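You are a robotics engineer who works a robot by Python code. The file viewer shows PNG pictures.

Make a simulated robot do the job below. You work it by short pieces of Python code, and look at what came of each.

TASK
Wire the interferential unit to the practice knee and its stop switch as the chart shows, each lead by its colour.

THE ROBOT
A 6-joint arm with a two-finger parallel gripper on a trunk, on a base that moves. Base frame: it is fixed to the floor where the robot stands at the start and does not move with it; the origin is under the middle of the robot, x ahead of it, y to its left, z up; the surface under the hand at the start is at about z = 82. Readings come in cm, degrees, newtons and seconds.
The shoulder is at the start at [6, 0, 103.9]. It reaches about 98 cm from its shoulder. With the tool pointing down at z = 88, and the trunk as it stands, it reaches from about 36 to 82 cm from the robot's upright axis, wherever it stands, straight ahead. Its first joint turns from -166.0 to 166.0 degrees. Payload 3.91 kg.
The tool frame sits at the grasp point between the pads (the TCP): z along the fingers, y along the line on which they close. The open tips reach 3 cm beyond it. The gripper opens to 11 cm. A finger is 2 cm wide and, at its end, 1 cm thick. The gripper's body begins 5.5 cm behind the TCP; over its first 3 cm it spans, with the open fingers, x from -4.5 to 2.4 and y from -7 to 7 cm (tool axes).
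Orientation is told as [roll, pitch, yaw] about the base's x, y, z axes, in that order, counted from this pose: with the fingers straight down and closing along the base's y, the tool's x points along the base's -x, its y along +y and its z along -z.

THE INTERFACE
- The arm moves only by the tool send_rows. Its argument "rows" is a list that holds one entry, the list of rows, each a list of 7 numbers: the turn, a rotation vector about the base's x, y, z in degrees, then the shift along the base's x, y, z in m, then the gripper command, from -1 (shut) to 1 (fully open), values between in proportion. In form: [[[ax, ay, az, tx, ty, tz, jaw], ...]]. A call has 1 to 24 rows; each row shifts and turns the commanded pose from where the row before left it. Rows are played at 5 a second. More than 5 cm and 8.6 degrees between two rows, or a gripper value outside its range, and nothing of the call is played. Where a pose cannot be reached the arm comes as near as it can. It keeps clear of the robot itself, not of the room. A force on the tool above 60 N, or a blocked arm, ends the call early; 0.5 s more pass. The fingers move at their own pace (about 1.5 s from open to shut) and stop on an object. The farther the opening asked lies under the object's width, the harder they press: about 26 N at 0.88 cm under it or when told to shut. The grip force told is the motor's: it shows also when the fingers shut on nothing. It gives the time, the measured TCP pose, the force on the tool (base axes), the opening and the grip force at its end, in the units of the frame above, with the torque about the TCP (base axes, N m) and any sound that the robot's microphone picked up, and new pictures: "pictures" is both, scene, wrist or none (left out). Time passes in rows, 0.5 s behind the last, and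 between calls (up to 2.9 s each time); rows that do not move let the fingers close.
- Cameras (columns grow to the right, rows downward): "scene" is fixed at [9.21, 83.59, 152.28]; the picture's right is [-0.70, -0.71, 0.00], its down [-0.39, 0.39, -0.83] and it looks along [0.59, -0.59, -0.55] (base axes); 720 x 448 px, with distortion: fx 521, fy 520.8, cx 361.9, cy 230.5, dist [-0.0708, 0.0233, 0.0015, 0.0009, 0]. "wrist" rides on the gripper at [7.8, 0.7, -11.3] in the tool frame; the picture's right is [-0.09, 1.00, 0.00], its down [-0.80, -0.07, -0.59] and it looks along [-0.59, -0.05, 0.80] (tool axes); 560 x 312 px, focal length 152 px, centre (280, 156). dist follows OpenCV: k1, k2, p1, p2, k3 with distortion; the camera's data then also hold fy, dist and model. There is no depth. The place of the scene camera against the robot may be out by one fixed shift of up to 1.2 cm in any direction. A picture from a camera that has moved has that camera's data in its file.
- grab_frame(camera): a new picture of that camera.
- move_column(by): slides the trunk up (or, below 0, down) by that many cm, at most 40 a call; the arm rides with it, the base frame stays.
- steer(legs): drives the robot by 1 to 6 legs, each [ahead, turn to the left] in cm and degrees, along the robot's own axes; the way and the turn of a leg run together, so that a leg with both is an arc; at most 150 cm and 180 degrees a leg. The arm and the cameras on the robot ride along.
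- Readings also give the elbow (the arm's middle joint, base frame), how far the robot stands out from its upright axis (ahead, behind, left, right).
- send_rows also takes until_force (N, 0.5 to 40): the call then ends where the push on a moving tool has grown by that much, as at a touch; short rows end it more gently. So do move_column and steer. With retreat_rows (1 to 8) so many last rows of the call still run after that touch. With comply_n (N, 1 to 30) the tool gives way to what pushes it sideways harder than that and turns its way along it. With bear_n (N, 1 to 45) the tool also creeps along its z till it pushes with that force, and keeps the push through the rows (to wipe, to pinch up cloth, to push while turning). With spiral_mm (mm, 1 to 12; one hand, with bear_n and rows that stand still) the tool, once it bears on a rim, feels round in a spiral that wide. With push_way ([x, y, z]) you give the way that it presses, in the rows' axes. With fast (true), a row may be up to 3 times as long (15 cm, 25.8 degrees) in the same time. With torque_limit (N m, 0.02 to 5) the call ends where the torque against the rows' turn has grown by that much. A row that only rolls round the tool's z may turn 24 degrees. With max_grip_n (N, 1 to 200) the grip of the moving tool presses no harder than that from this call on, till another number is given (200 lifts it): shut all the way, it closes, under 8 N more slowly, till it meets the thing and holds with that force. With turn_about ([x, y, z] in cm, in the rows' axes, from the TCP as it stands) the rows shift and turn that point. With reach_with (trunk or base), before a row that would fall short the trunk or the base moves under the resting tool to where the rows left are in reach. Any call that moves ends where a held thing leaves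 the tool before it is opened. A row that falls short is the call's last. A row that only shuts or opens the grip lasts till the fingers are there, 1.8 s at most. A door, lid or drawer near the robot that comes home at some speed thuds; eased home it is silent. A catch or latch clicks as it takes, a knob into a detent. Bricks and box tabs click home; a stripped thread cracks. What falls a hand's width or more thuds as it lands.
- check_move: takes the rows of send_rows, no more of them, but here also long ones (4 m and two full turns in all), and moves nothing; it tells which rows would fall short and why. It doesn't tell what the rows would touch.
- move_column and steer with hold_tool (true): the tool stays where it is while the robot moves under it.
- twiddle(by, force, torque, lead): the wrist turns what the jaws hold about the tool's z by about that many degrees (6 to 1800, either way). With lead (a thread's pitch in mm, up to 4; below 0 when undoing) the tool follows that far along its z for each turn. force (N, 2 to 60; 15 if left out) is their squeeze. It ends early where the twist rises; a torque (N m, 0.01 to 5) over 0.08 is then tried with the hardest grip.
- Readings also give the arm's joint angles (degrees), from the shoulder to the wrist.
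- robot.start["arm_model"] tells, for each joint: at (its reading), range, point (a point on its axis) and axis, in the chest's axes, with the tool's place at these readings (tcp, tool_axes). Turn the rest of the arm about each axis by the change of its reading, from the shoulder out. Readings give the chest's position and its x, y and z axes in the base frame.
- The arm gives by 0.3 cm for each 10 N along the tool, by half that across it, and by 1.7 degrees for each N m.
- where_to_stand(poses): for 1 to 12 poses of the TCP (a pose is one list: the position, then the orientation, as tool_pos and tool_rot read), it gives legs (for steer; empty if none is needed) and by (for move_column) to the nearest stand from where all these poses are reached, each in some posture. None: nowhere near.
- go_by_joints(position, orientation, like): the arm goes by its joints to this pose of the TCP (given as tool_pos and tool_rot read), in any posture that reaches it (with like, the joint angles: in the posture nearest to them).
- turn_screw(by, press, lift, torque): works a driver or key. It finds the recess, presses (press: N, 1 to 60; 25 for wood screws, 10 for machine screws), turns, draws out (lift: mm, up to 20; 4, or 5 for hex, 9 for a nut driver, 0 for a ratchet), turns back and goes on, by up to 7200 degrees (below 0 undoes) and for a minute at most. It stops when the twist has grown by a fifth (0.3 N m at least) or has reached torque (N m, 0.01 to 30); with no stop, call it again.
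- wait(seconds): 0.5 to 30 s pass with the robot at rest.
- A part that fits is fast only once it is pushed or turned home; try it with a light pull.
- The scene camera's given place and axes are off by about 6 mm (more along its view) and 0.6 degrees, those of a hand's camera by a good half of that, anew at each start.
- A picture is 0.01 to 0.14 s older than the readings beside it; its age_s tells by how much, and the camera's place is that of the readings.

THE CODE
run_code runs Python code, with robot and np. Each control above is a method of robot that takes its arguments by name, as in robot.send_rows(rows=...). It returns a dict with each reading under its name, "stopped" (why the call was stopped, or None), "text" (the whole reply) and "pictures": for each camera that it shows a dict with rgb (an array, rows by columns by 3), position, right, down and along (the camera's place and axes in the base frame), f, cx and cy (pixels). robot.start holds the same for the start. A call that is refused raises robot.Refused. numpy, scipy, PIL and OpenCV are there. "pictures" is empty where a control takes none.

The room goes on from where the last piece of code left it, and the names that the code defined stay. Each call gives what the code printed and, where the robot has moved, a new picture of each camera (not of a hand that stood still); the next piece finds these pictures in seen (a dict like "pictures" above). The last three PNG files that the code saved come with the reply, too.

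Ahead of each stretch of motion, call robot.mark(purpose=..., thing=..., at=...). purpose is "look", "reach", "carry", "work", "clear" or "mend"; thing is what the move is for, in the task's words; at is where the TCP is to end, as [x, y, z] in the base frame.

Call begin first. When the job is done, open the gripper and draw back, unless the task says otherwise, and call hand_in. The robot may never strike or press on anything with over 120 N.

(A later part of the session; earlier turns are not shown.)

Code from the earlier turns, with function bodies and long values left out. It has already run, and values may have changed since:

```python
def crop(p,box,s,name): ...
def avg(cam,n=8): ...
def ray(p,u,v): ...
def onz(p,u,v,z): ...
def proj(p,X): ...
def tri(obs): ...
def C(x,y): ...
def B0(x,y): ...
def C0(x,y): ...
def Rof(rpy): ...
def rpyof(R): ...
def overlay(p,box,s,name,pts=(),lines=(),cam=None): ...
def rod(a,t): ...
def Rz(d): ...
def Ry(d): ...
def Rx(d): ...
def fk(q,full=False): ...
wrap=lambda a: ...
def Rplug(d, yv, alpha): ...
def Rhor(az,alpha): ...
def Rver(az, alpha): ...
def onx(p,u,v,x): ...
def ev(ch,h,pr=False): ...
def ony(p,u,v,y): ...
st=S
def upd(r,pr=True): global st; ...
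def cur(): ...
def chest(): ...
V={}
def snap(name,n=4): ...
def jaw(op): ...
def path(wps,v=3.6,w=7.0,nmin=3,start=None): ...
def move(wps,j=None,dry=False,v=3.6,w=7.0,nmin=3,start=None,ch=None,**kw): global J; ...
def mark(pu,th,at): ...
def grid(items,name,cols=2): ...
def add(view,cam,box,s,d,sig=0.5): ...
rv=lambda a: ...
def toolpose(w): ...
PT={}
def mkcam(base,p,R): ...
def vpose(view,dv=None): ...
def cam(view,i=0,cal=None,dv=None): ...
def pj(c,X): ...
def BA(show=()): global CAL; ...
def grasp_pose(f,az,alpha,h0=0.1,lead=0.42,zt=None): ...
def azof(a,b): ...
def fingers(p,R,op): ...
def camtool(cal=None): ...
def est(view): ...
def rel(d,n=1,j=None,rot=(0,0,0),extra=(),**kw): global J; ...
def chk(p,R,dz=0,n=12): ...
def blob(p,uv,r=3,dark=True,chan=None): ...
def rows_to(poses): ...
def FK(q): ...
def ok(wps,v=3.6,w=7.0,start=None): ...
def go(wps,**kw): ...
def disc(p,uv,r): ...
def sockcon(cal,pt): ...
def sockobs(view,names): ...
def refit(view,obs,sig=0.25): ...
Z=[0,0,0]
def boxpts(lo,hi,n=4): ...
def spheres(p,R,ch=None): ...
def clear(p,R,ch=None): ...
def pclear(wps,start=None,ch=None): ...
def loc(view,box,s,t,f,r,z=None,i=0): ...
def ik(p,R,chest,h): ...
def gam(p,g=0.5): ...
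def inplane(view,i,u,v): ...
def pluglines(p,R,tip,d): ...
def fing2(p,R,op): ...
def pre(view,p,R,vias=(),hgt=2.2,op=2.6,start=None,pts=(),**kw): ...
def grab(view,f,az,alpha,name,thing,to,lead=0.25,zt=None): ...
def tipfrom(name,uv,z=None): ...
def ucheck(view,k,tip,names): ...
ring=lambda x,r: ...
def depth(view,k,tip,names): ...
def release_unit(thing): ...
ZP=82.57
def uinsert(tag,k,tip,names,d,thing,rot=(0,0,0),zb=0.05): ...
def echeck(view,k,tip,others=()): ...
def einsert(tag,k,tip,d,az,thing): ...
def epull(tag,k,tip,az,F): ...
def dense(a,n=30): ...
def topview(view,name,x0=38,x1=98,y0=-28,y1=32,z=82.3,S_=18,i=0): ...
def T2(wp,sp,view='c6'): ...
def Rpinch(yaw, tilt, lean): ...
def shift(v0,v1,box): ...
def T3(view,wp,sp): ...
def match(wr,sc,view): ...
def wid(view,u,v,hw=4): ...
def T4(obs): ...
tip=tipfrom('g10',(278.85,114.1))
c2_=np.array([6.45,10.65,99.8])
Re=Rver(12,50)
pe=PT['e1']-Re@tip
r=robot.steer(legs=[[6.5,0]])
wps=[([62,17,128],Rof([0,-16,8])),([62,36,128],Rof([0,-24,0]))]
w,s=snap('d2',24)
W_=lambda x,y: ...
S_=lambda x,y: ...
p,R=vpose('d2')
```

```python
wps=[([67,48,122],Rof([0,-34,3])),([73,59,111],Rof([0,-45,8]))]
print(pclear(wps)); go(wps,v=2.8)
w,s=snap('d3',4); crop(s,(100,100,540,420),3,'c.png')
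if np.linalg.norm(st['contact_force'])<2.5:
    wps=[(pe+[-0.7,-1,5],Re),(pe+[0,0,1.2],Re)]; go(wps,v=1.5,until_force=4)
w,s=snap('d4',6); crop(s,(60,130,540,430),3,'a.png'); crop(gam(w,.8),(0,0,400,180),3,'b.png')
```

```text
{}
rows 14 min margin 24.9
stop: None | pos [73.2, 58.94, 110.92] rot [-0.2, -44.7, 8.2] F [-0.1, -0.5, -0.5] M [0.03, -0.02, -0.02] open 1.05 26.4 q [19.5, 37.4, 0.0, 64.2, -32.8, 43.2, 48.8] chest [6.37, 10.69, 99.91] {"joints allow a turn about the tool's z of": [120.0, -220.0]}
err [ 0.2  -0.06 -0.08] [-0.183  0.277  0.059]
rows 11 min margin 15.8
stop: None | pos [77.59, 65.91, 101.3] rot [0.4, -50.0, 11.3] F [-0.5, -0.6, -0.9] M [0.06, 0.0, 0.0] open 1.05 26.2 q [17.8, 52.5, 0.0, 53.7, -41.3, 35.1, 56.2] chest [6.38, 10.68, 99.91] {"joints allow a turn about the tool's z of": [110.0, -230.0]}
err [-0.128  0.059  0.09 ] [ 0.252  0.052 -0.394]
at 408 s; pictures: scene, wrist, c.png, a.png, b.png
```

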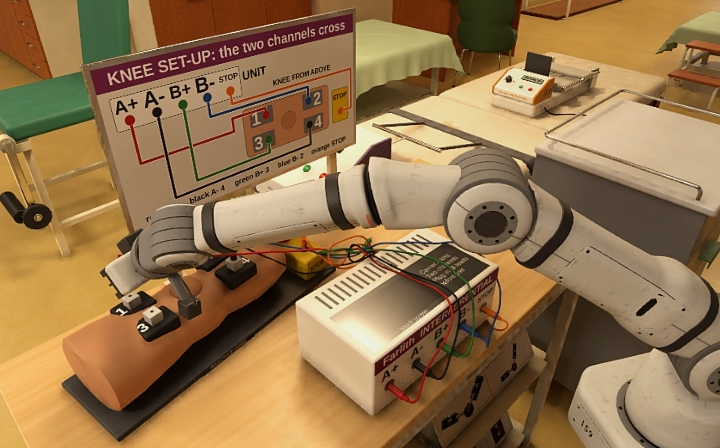

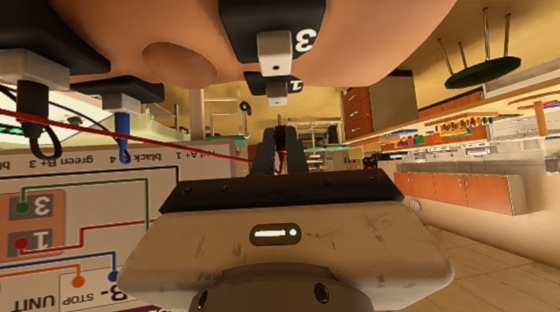

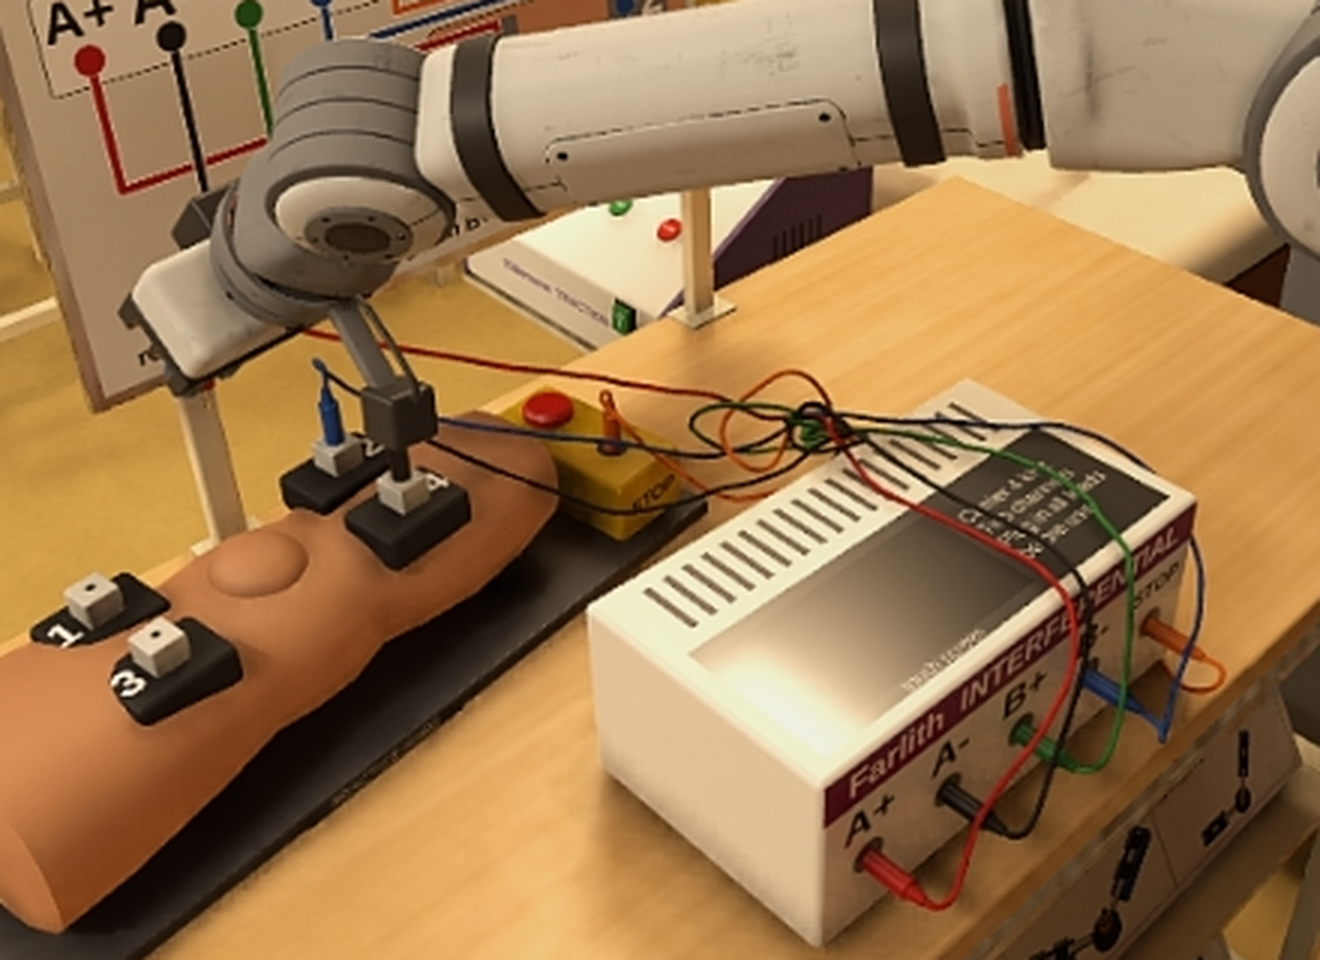

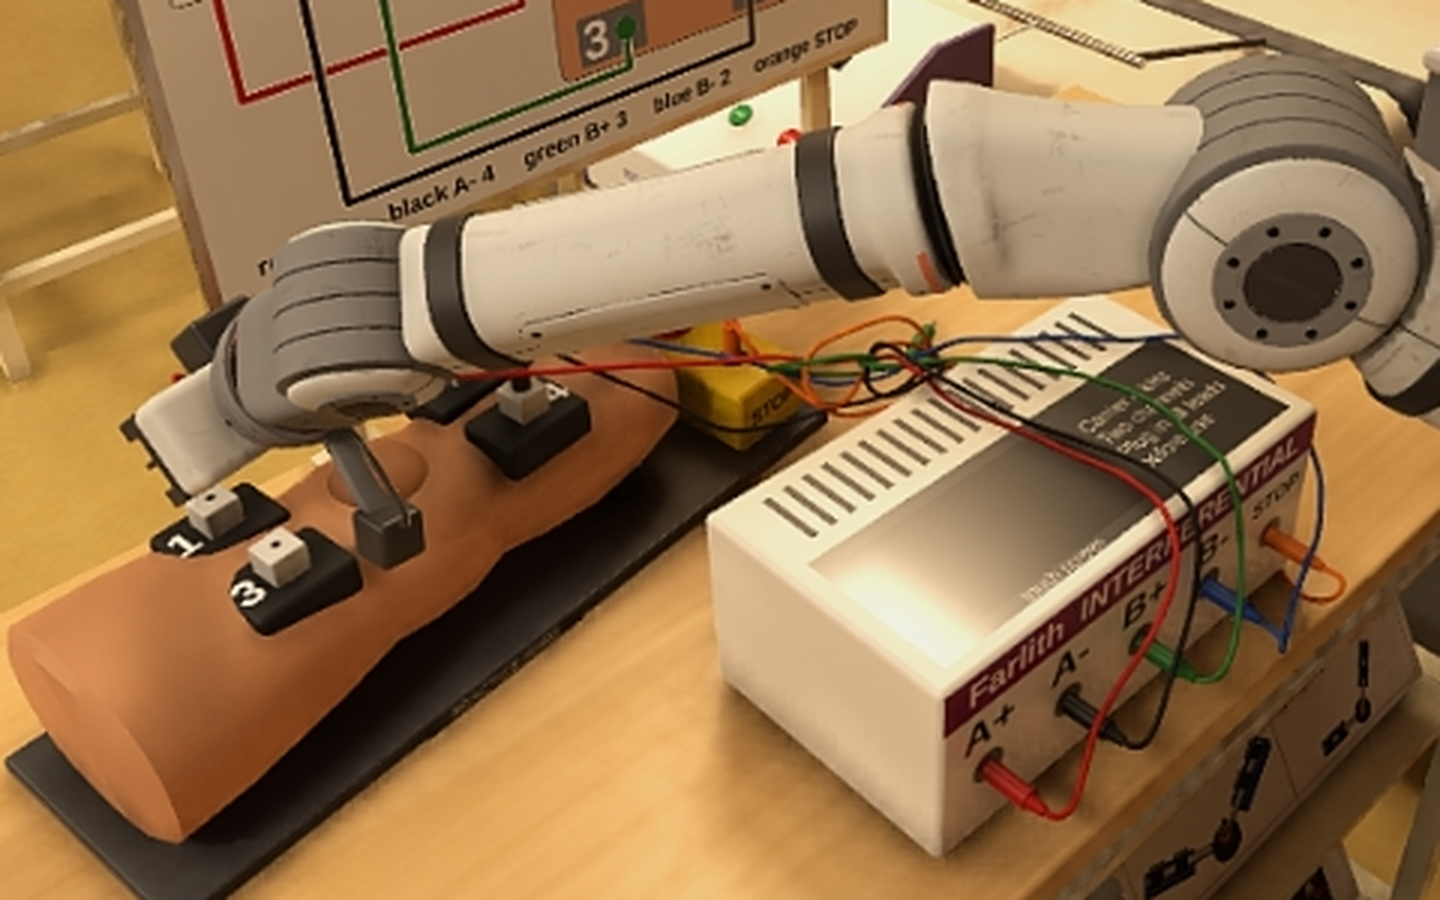

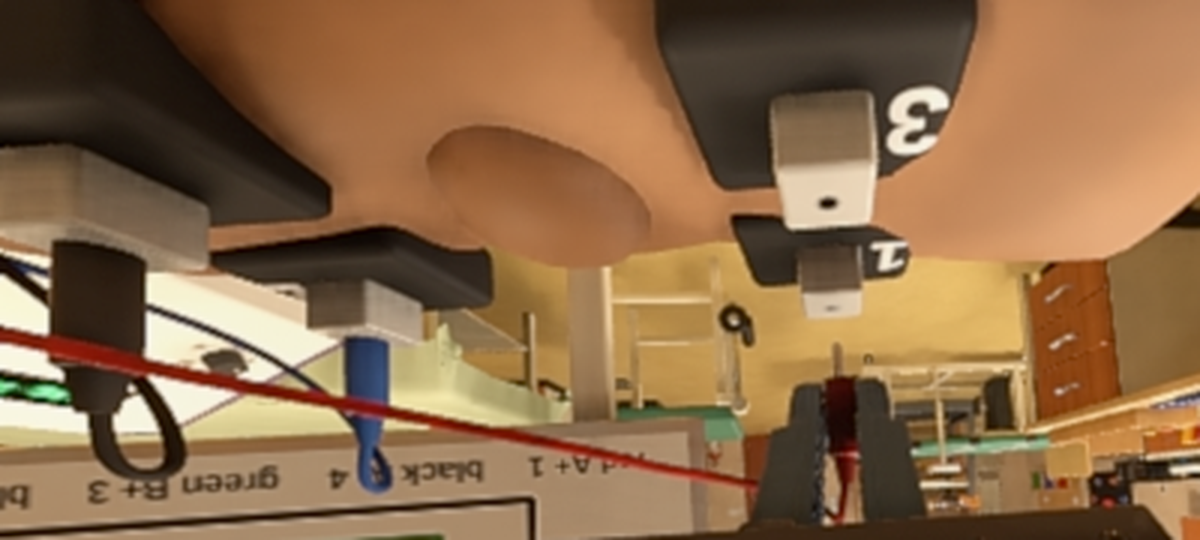

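```python
d=echeck('d5','e1',tip,others=('e3',))
w=V['d5'][0]; c=cam('d5'); ob={n:blob(w,pj(c,PT[n]),r) for n,r in (('e1',2.2),('e3',3.5))}; print({n:(v,v-pj(c,PT[n])) for n,v in ob.items()})
overlay(gam(w,.8),(245,50,315,160),11,'a.png',pts=[PT['e1'],PT['e3'],vpose('d5')[0]+vpose('d5')[1]@tip],cam=c)
p,R=vpose('d2'); print('scene check of pin at d2',pj(cam('d2',1),p+R@tip),(180+632/4,40+297/4)); p,R=vpose('d1'); print(pj(cam('d1',1),p+R@tip),(260+843/4,20+351/4))
```

```text
{'e1': array([-0.707, -0.003]), 'e3': array([-0.341, -0.423])}
hole-tip [ 0.089 -0.018 -1.3  ] [  0.393 -50.061  11.349]
(np.int64(102), np.int64(261), np.int64(158), np.int64(311))
{'e1': (array([277.021, 102.869]), array([-0.707, -0.003])), 'e3': (array([276.031,  67.827]), array([-0.314, -0.362]))}
scene check of pin at d2 [337.502 115.316] (338.0, 114.25)
[471.616 108.263] (470.75, 107.75)
at 408 s; pictures: b.png, a.png
```

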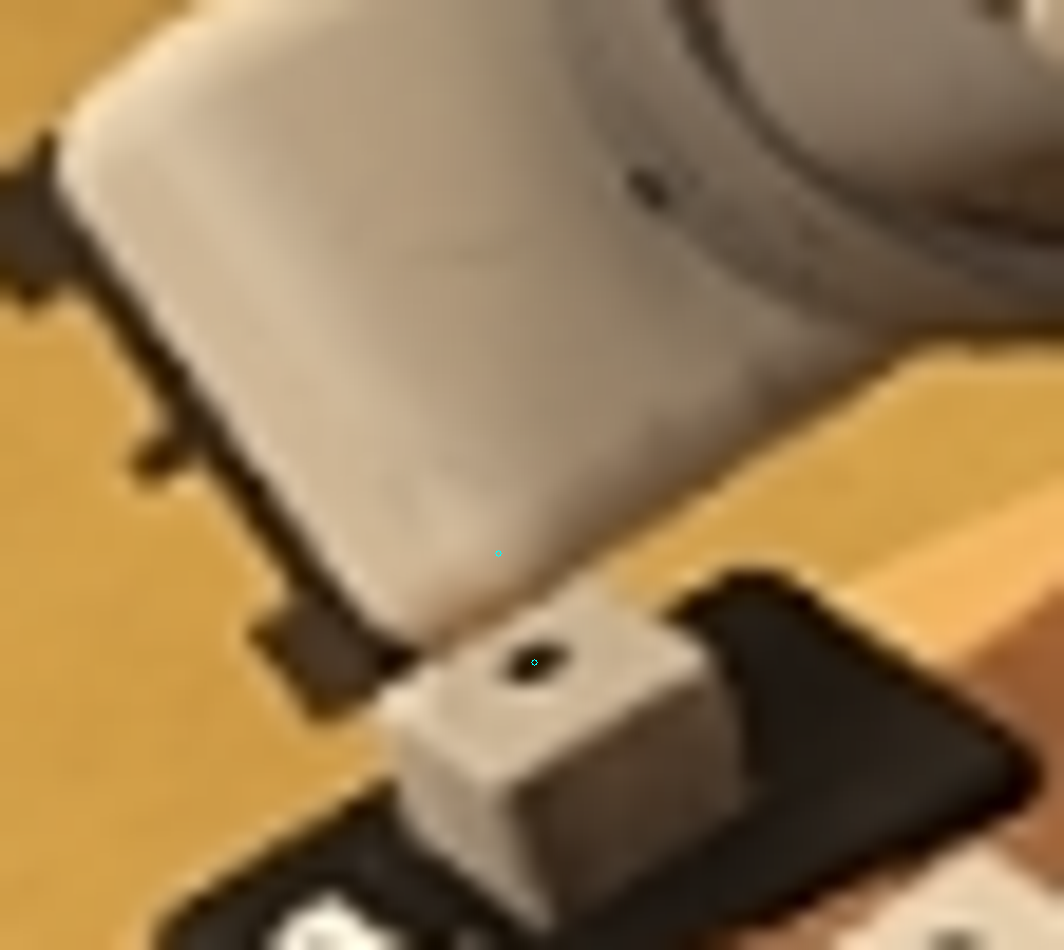

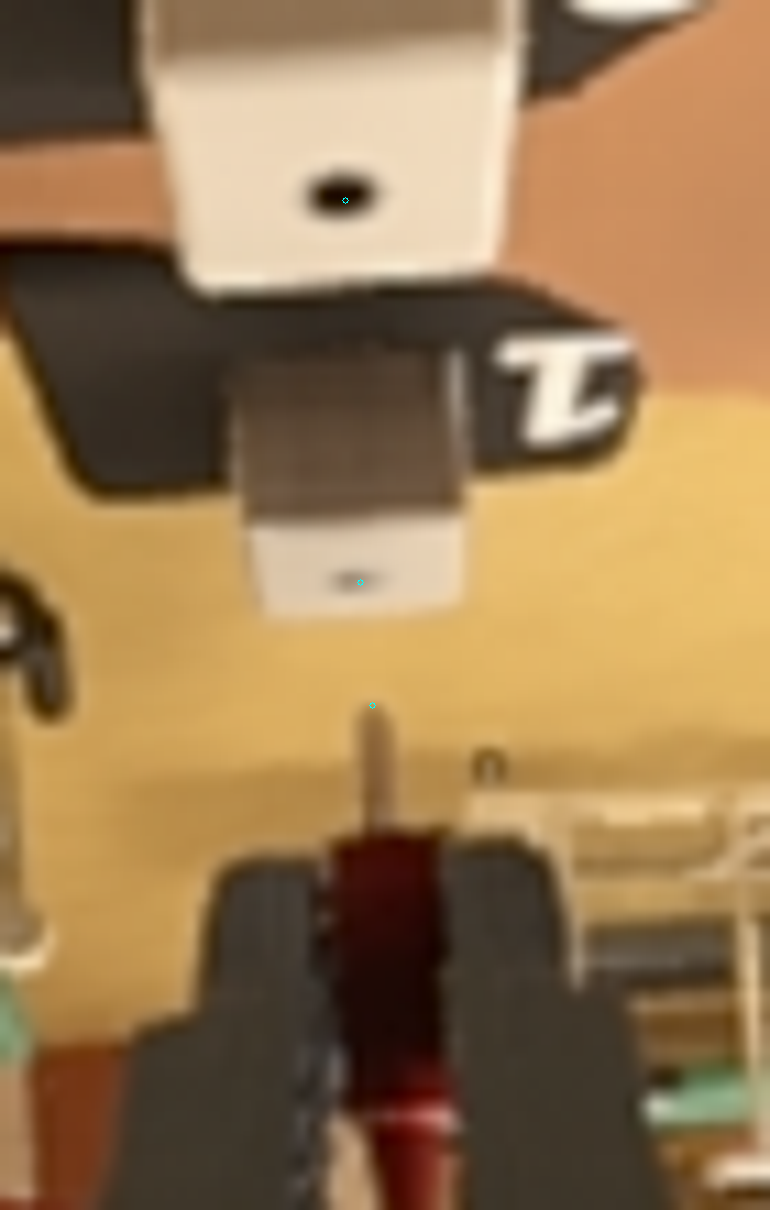

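```python
refit('d5',ob); p,R=vpose('d5'); d=PT['e1']-p-R@tip; print(d)
d,done=einsert('d5','e1',tip,d,12,'red lead plug into electrode 1'); print(done)
vv='d5j' if 'd5j' in V else 'd5i'
crop(gam(V[vv][0],.8),(235,70,325,170),10,'a.png')
```

```text
dv [0.014 0.038 0.01  0.005 0.008 0.032]
[ 0.076 -0.058 -1.309]
stop: stopped in row 16: the force on the tool changed by as much as was asked; the commanded pose now lies on the row's line, as far along as the tool got | pos [77.65, 65.73, 99.26] rot [0.3, -50.1, 11.5] F [-0.7, -2.6, 0.5] M [-0.03, 0.06, -0.06] open 1.05 25.8 q [17.8, 53.2, 0.0, 55.9, -44.6, 32.8, 59.8] chest [6.36, 10.67, 99.9] {"joints allow a turn about the tool's z of": [110.0, -230.0], 'stopped in row 16': "the force on the tool changed by as much as was asked; the commanded pose now lies on the row's line, as far along as the tool got"}
hole-tip [0.114 0.101 0.823]
stop: None | pos [77.62, 65.71, 98.64] rot [0.3, -50.5, 11.6] F [-4.3, -3.0, 8.7] M [-0.01, -0.07, -0.09] open 1.05 26.1 q [17.8, 53.7, 0.0, 56.0, -45.5, 32.3, 60.8] chest [6.25, 10.59, 99.86] {'mean force': [-4.55, -3.38, 9.45], "joints allow a turn about the tool's z of": [110.0, -230.0], 'heard': 'snap'}
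hole-tip [0.036 0.126 1.39 ]
True
at 413 s; pictures: scene, wrist, a.png
```

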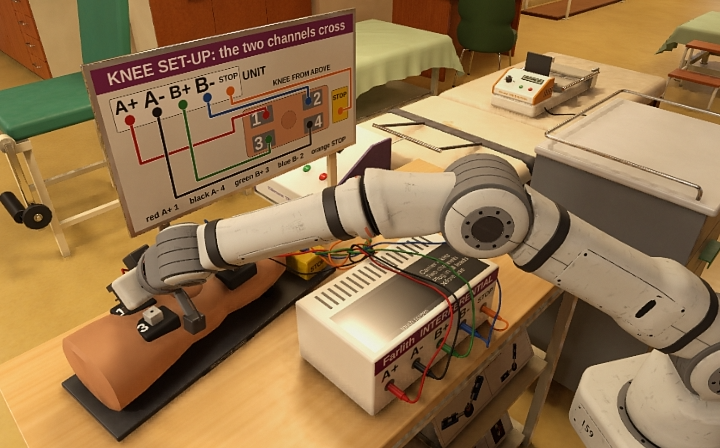

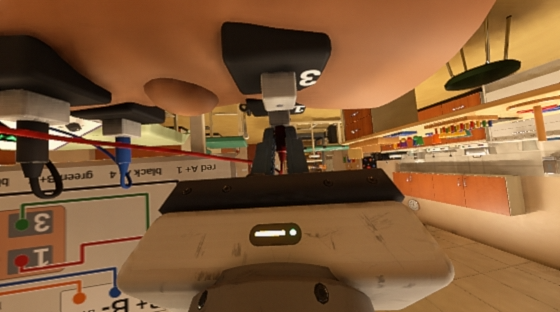

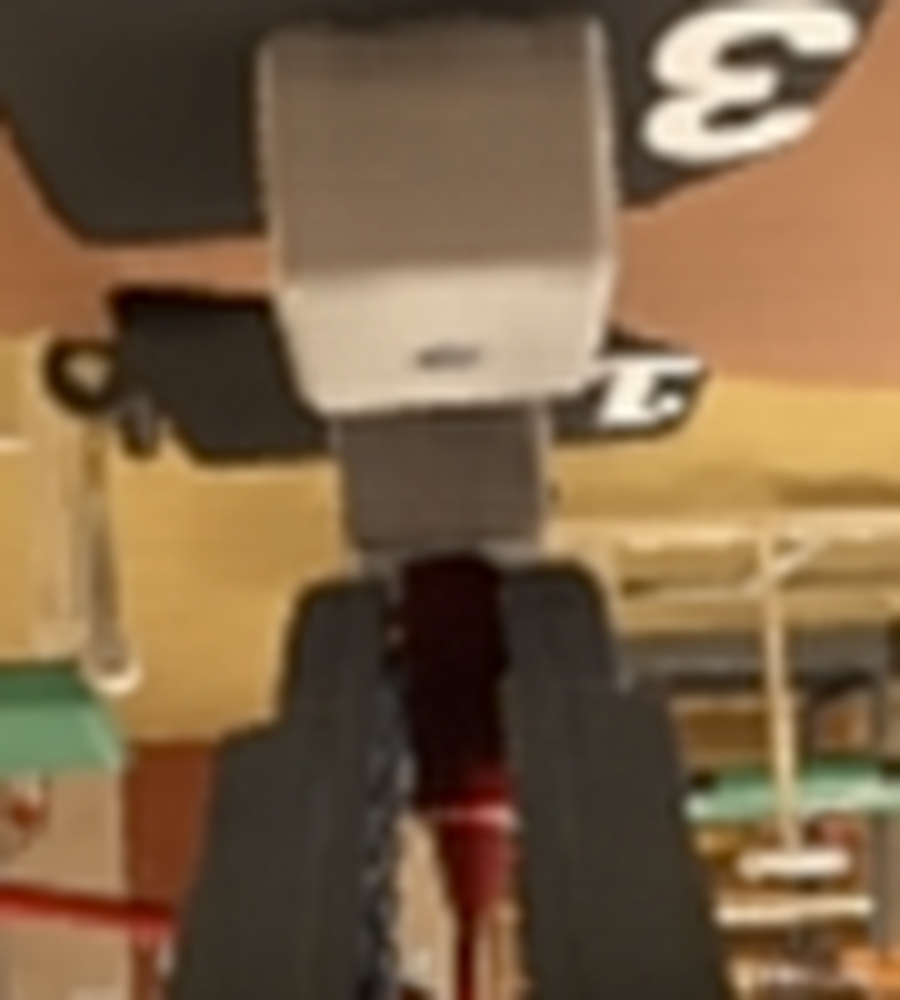

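```python
r,d=epull('d5k','e1',tip,12,9.5)
w,s=snap('d6',16); crop(gam(s,.8),(280,220,420,300),10,'a.png'); crop(gam(w,.8),(0,60,330,210),4,'b.png')
print(onz(cam('d6',1),60+925/3,130+335/3,ZP))
```

```text
stop: None | pos [77.64, 65.73, 98.66] rot [0.0, -50.0, 11.7] F [-2.7, -2.7, 1.4] M [-0.05, 0.03, -0.06] open 1.05 26.1 q [17.8, 53.6, 0.0, 55.8, -44.5, 32.9, 59.9] chest [6.36, 10.58, 99.82] {'mean force': [-1.91, -2.62, 0.84], "joints allow a turn about the tool's z of": [110.0, -230.0]}
hole-tip [0.102 0.112 1.384]
[76.339 14.772 82.57 ]
at 415 s; pictures: scene, wrist, a.png, b.png
```

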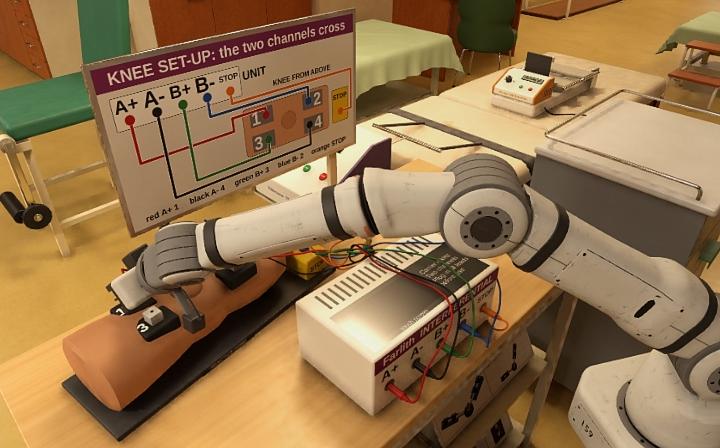

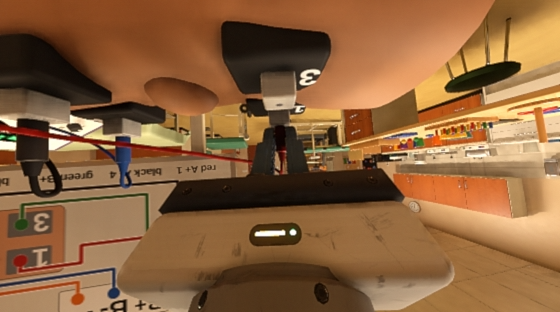

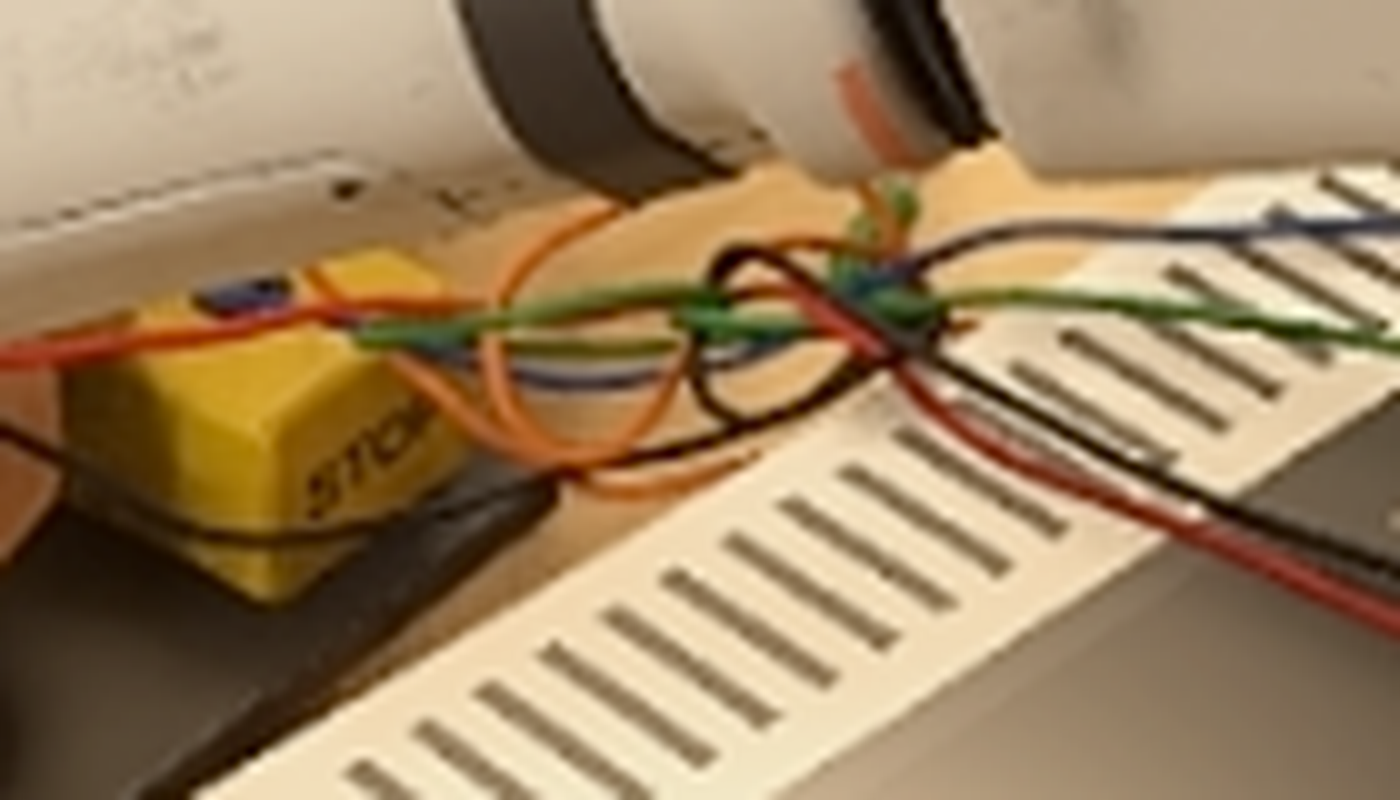

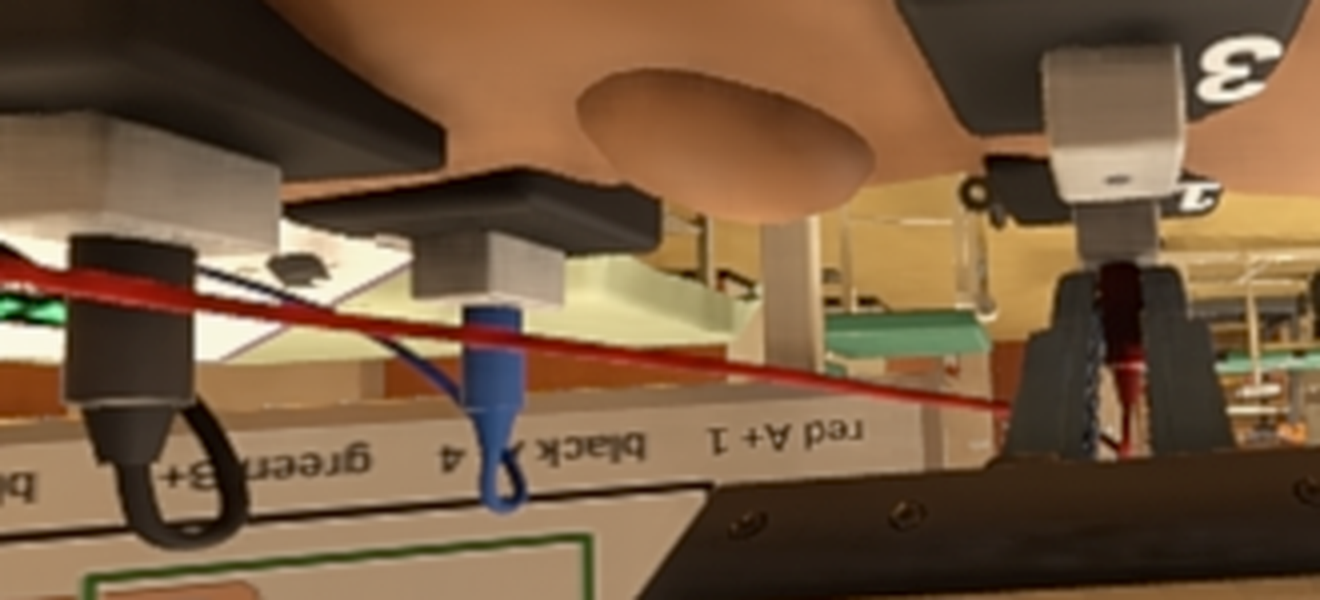

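```python
r=rel([-0.06,-0.06,0.3],2,extra=[Z]*3); d=depth('d5l','e1',tip,None)
```

```text
stop: None | pos [77.67, 65.73, 98.68] rot [0.1, -49.6, 11.8] F [-1.2, -0.9, -6.8] M [-0.04, 0.18, 0.01] open 1.05 25.8 q [17.8, 53.5, 0.0, 55.7, -43.7, 33.1, 59.0] chest [6.39, 10.6, 99.81] {'mean force': [-1.6, -1.19, -5.55], "joints allow a turn about the tool's z of": [110.0, -230.0]}
hole-tip [0.2   0.065 1.434]
at 416 s; pictures: scene, wrist
```

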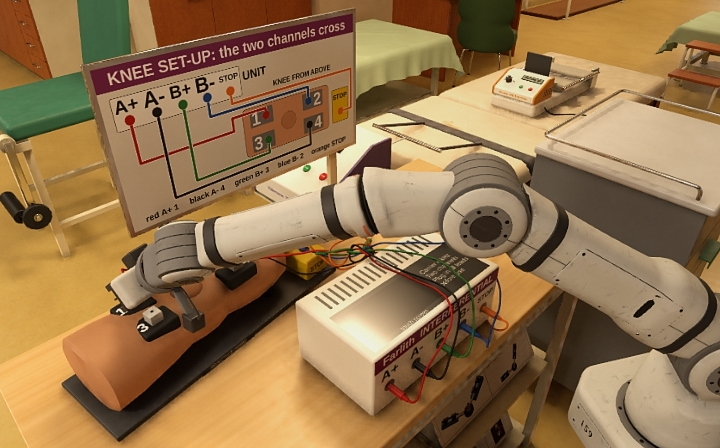

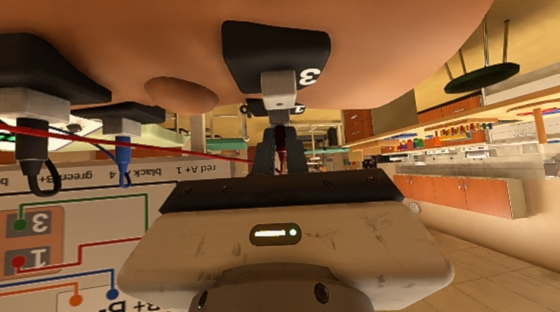

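```python
p,R=cur(); mark('clear','red lead plug at electrode 1',p-4.5*R[:,2])
rel([-0.04,-0.04,-0.22],1,j=jaw(2.3),extra=[Z,Z])
p,R=cur(); mark('reach','green lead free plug',[75,17,85])
wps=[(p-4.5*R[:,2],R),([69,60,109],Rof([0,-40,20])),([68,44,114],Rof([0,-18,55])),([71,28,111],Rof([0,3,90]))]
print(pclear(wps)); go(wps,j=jaw(2.6))
w,s=snap('h11',16); crop(gam(w,.8),(180,0,400,180),6,'a.png'); crop(s,(60,150,540,430),3,'b.png'); crop(gam(s,.8),(280,210,420,300),10,'c.png')
```

```text
stop: None | pos [77.7, 65.83, 98.79] rot [0.4, -50.1, 11.4] F [1.2, -0.5, -0.3] M [-0.01, 0.01, -0.01] open 2.27 0.0 q [17.8, 53.2, 0.0, 56.2, -44.5, 32.5, 60.0] chest [6.36, 10.58, 99.82] {'mean force': [-0.24, 0.08, 0.23], "joints allow a turn about the tool's z of": [110.0, -230.0]}
{}
rows 18 min margin 17.0
stop: None | pos [71.05, 27.92, 110.98] rot [0.3, 3.0, 90.1] F [0.3, -0.2, -0.1] M [-0.04, 0.05, -0.02] open 2.58 0.0 q [47.3, 34.6, 0.0, 60.0, -2.9, 86.4, -77.8] chest [6.35, 10.56, 99.82] {"joints allow a turn about the tool's z of": [250.0, -90.0]}
err [ 0.05 -0.08 -0.02] [-0.     0.3    0.084]
at 420 s; pictures: scene, wrist, a.png, b.png, c.png
```

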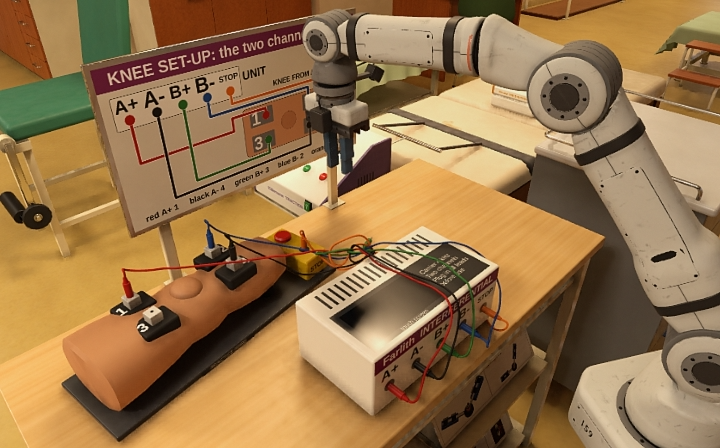

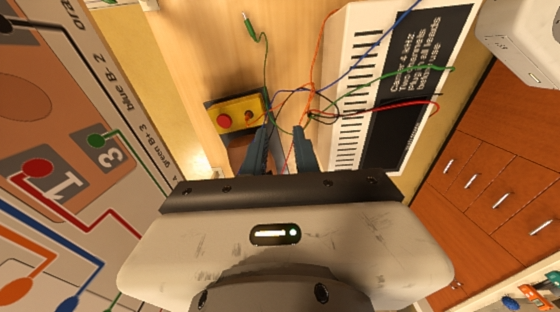

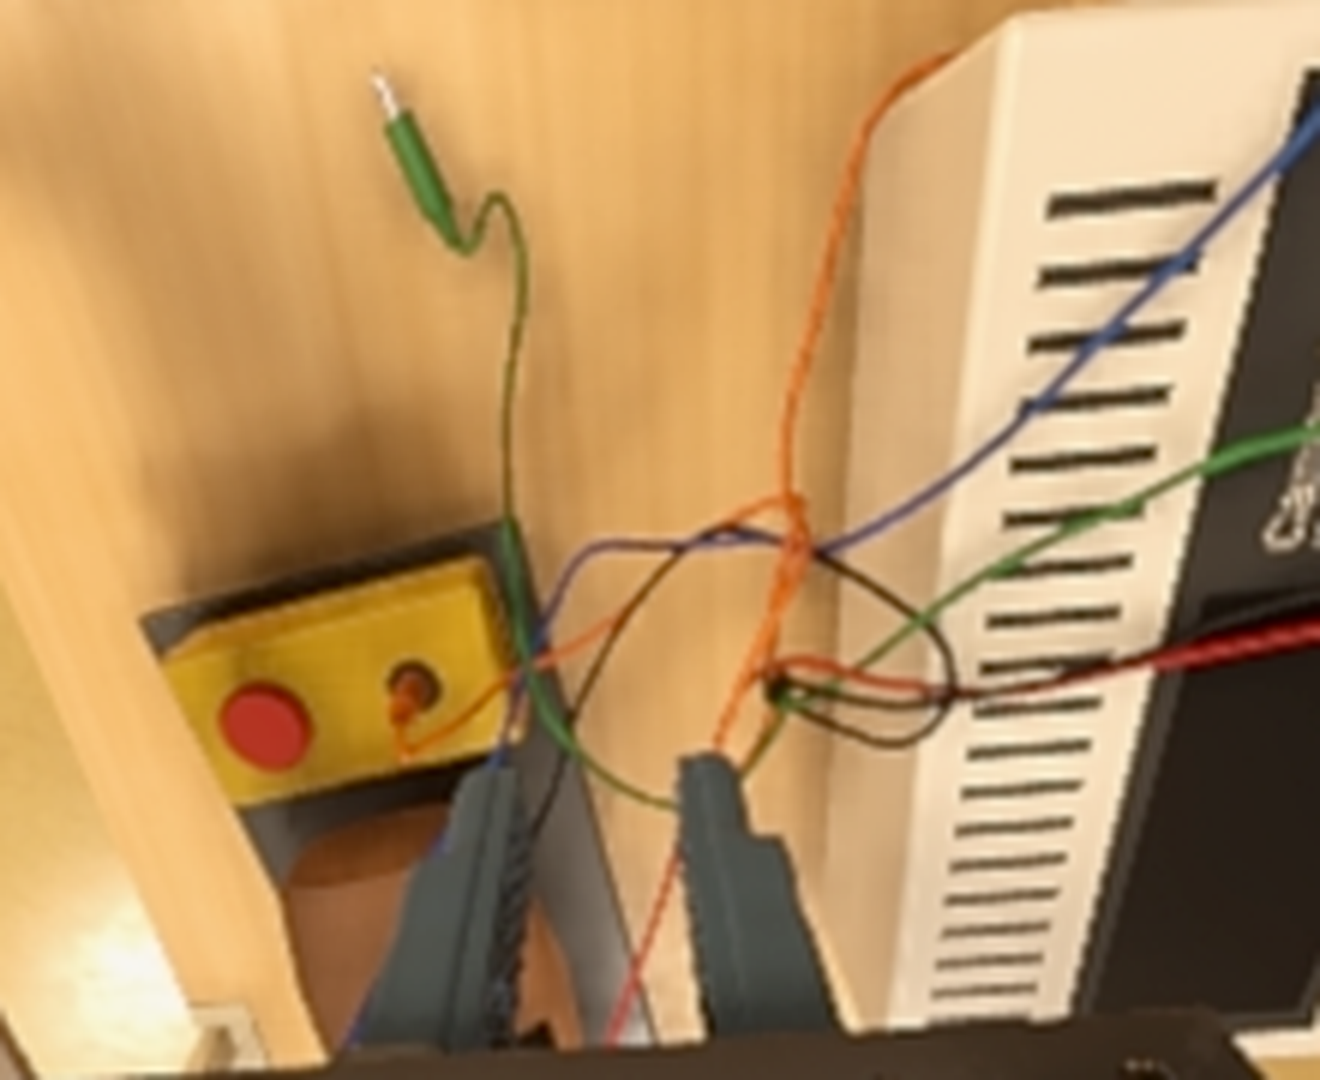

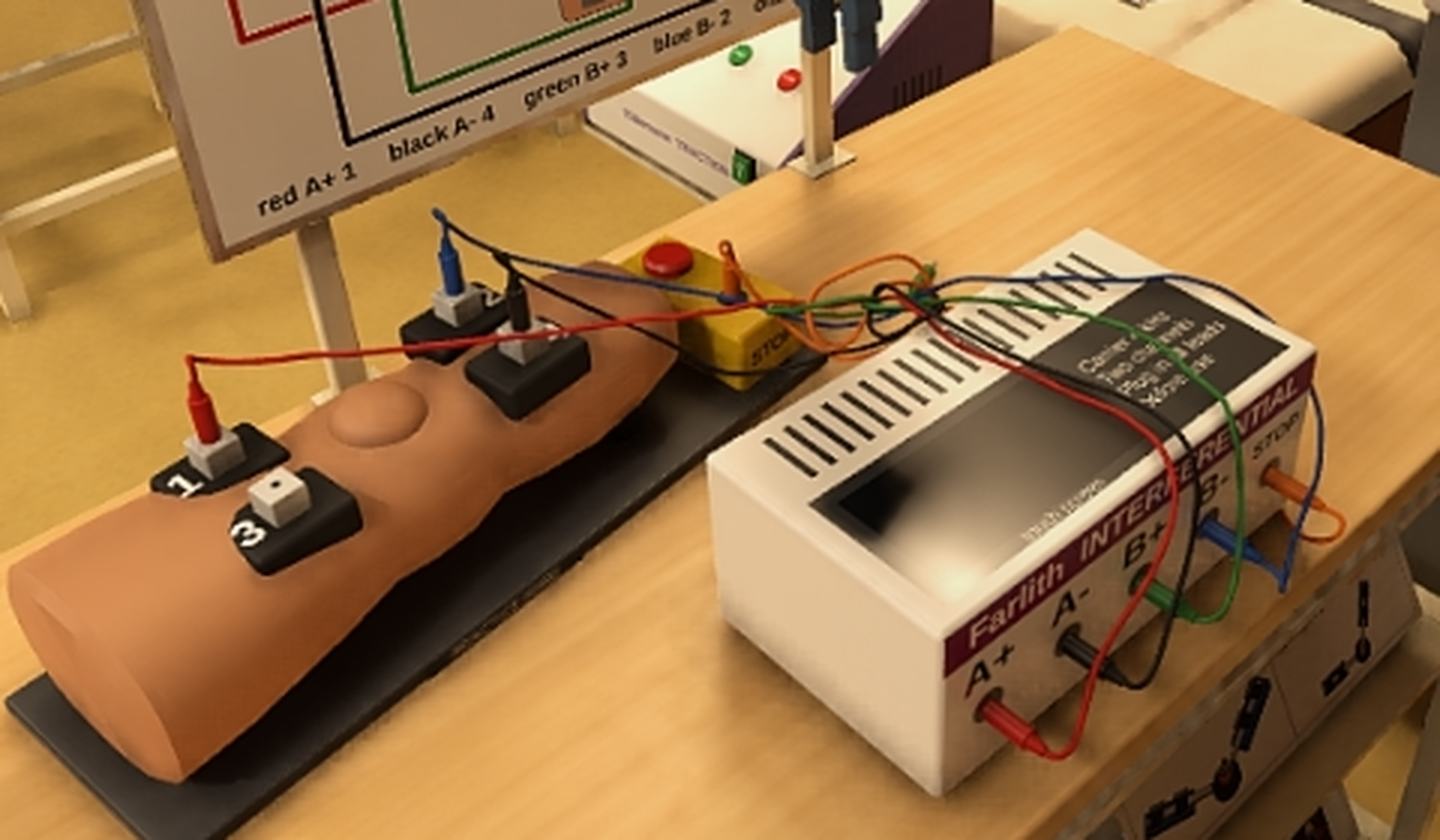

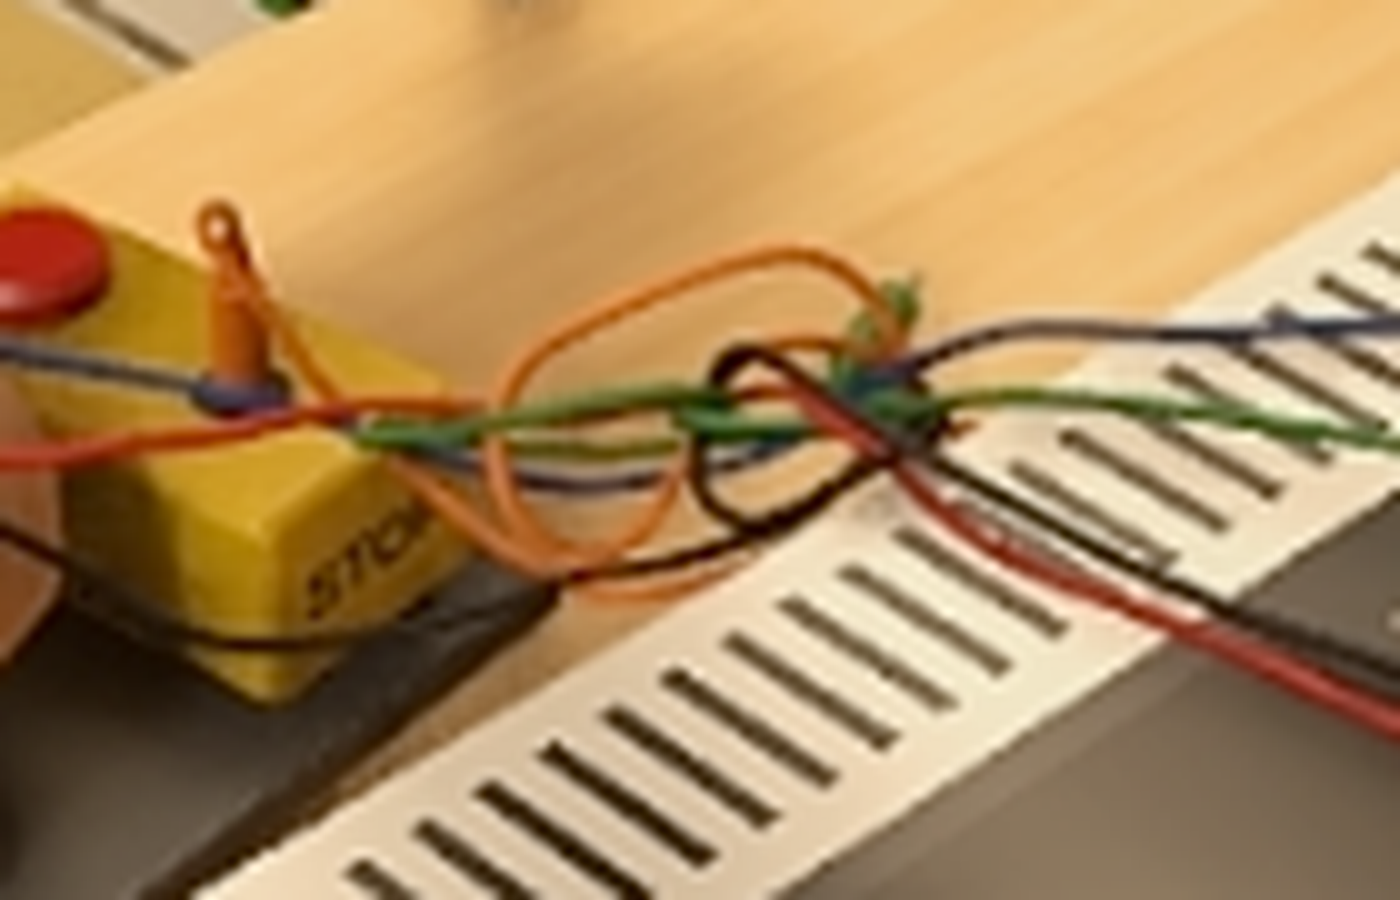

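```python
t,f,r_,az=loc('h11',(180,0),6,(376,70),(399,120),(461,246))
for al in (55,60,65,70):
    pg,Rg=grasp_pose(f,az,al,h0=0,lead=0.22); tp=Rg.T@(f+1.35*(Rz(az)@[1,0,0])-pg); print(al,'wrist',(pg-20.5*Rg[:,2]).round(1),ik(pg,Rg,*chest())[0].round(),clear(pg,Rg))
    for a in (0,10,20):
        R=Rver(a,al); pe=PT['e3']-R@tp; q=ik(pe,R,*chest()); print('   e3',a,q[0].round(),round(q[1]),clear(pe+[0,0,-1.4],R),'cam',(pe+R@[7.8,.7,-11.3]).round(1))
```

```text
t,f,r [77.033 12.838 82.57 ] [76.544 14.113 82.57 ] [75.064 17.611 82.57 ] az -67.57991732614246 len 1.3651859631241876 5.162524394204449
55 wrist [ 71.   27.5 101.8] [ 49.  49.  83. -46.  51. -71.] {'table': (5.3, 'body'), 'switch': (2.3, 'body')}
   e3 0 [ 12.  48.  67. -65.  42.  90.] 27 {} cam [57.9 66.1 99.9]
   e3 10 [ 14.  44.  74. -68.  31.  87.] 34 {} cam [58.  63.3 99.9]
   e3 20 [ 17.  42.  78. -70.  20.  83.] 38 {} cam [58.6 60.5 99.9]
60 wrist [ 71.6  26.  102.8] [ 50.  48.  82. -40.  50. -77.] {'table': (6.0, 'body'), 'switch': (3.0, 'body')}
   e3 0 [ 11.  48.  70. -75.  42. 100.] 30 {} cam [57.8 66.1 98.6]
   e3 10 [ 14.  44.  77. -83.  31. 101.] 37 {} cam [58.  63.3 98.6]
   e3 20 [ 16.  42.  81. -93.  20. 106.] 42 {'knee': (5.9, 'body')} cam [58.6 60.5 98.6]
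65 wrist [ 72.3  24.3 103.7] [ 52.  48.  81. -32.  50. -84.] {'switch': (3.8, 'body')}
   e3 0 [ 11.  48.  73. -85.  43. 109.] 32 {} cam [58.  66.1 97.2]
   e3 10 [ 13.  45.  79. -96.  33. 115.] 40 {} cam [58.1 63.3 97.2]
   e3 20 [  16.   42.   84. -113.   23.  125.] 45 {'knee': (5.3, 'body')} cam [58.7 60.6 97.2]
70 wrist [ 73.   22.6 104.4] [ 53.  48.  79. -25.  50. -90.] {'switch': (4.5, 'body')}
   e3 0 [ 10.  49.  74. -94.  46. 117.] 34 {} cam [58.2 66.1 95.8]
   e3 10 [  13.   45.   81. -107.   36.  125.] 42 {'knee': (5.5, 'body')} cam [58.3 63.4 95.8]
   e3 20 [  16.   43.   86. -126.   28.  138.] 34 {'knee': (4.7, 'body')} cam [58.9 60.7 95.8]
at 420 s; pictures: none, as the robot has not moved
```

```python
pg,Rg=grasp_pose(f,az,65,h0=0,lead=0.22); mark('reach','green lead free plug',pg)
vias=[([74.5,17.5,103],Rof([0,14,104])),(pg+[0,-0.5,8],Rof([0,22,111]))]
pre('p11',pg,Rg,vias=vias,start=est('h11'),pts=[t,f,r_],v=2.6,op=2.4)
crop(V['p11'][1],(240,130,460,310),6,'b.png')
```

```text
{'switch': (4.8, 'body')}
rows 14 min margin 20.4
stop: None | pos [75.59, 16.32, 87.41] rot [-0.1, 25.1, 112.5] F [-0.2, 0.9, 0.4] M [-0.03, 0.03, 0.04] open 2.58 0.0 q [51.5, 45.9, 0.0, 80.8, -32.0, 51.0, -84.7] chest [6.36, 10.56, 99.82] {"joints allow a turn about the tool's z of": [250.0, -80.0]}
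err [-0.041 -0.006  0.098] [-0.058 -0.122  0.122]
at 424 s; pictures: scene, wrist, a.png, b.png
```

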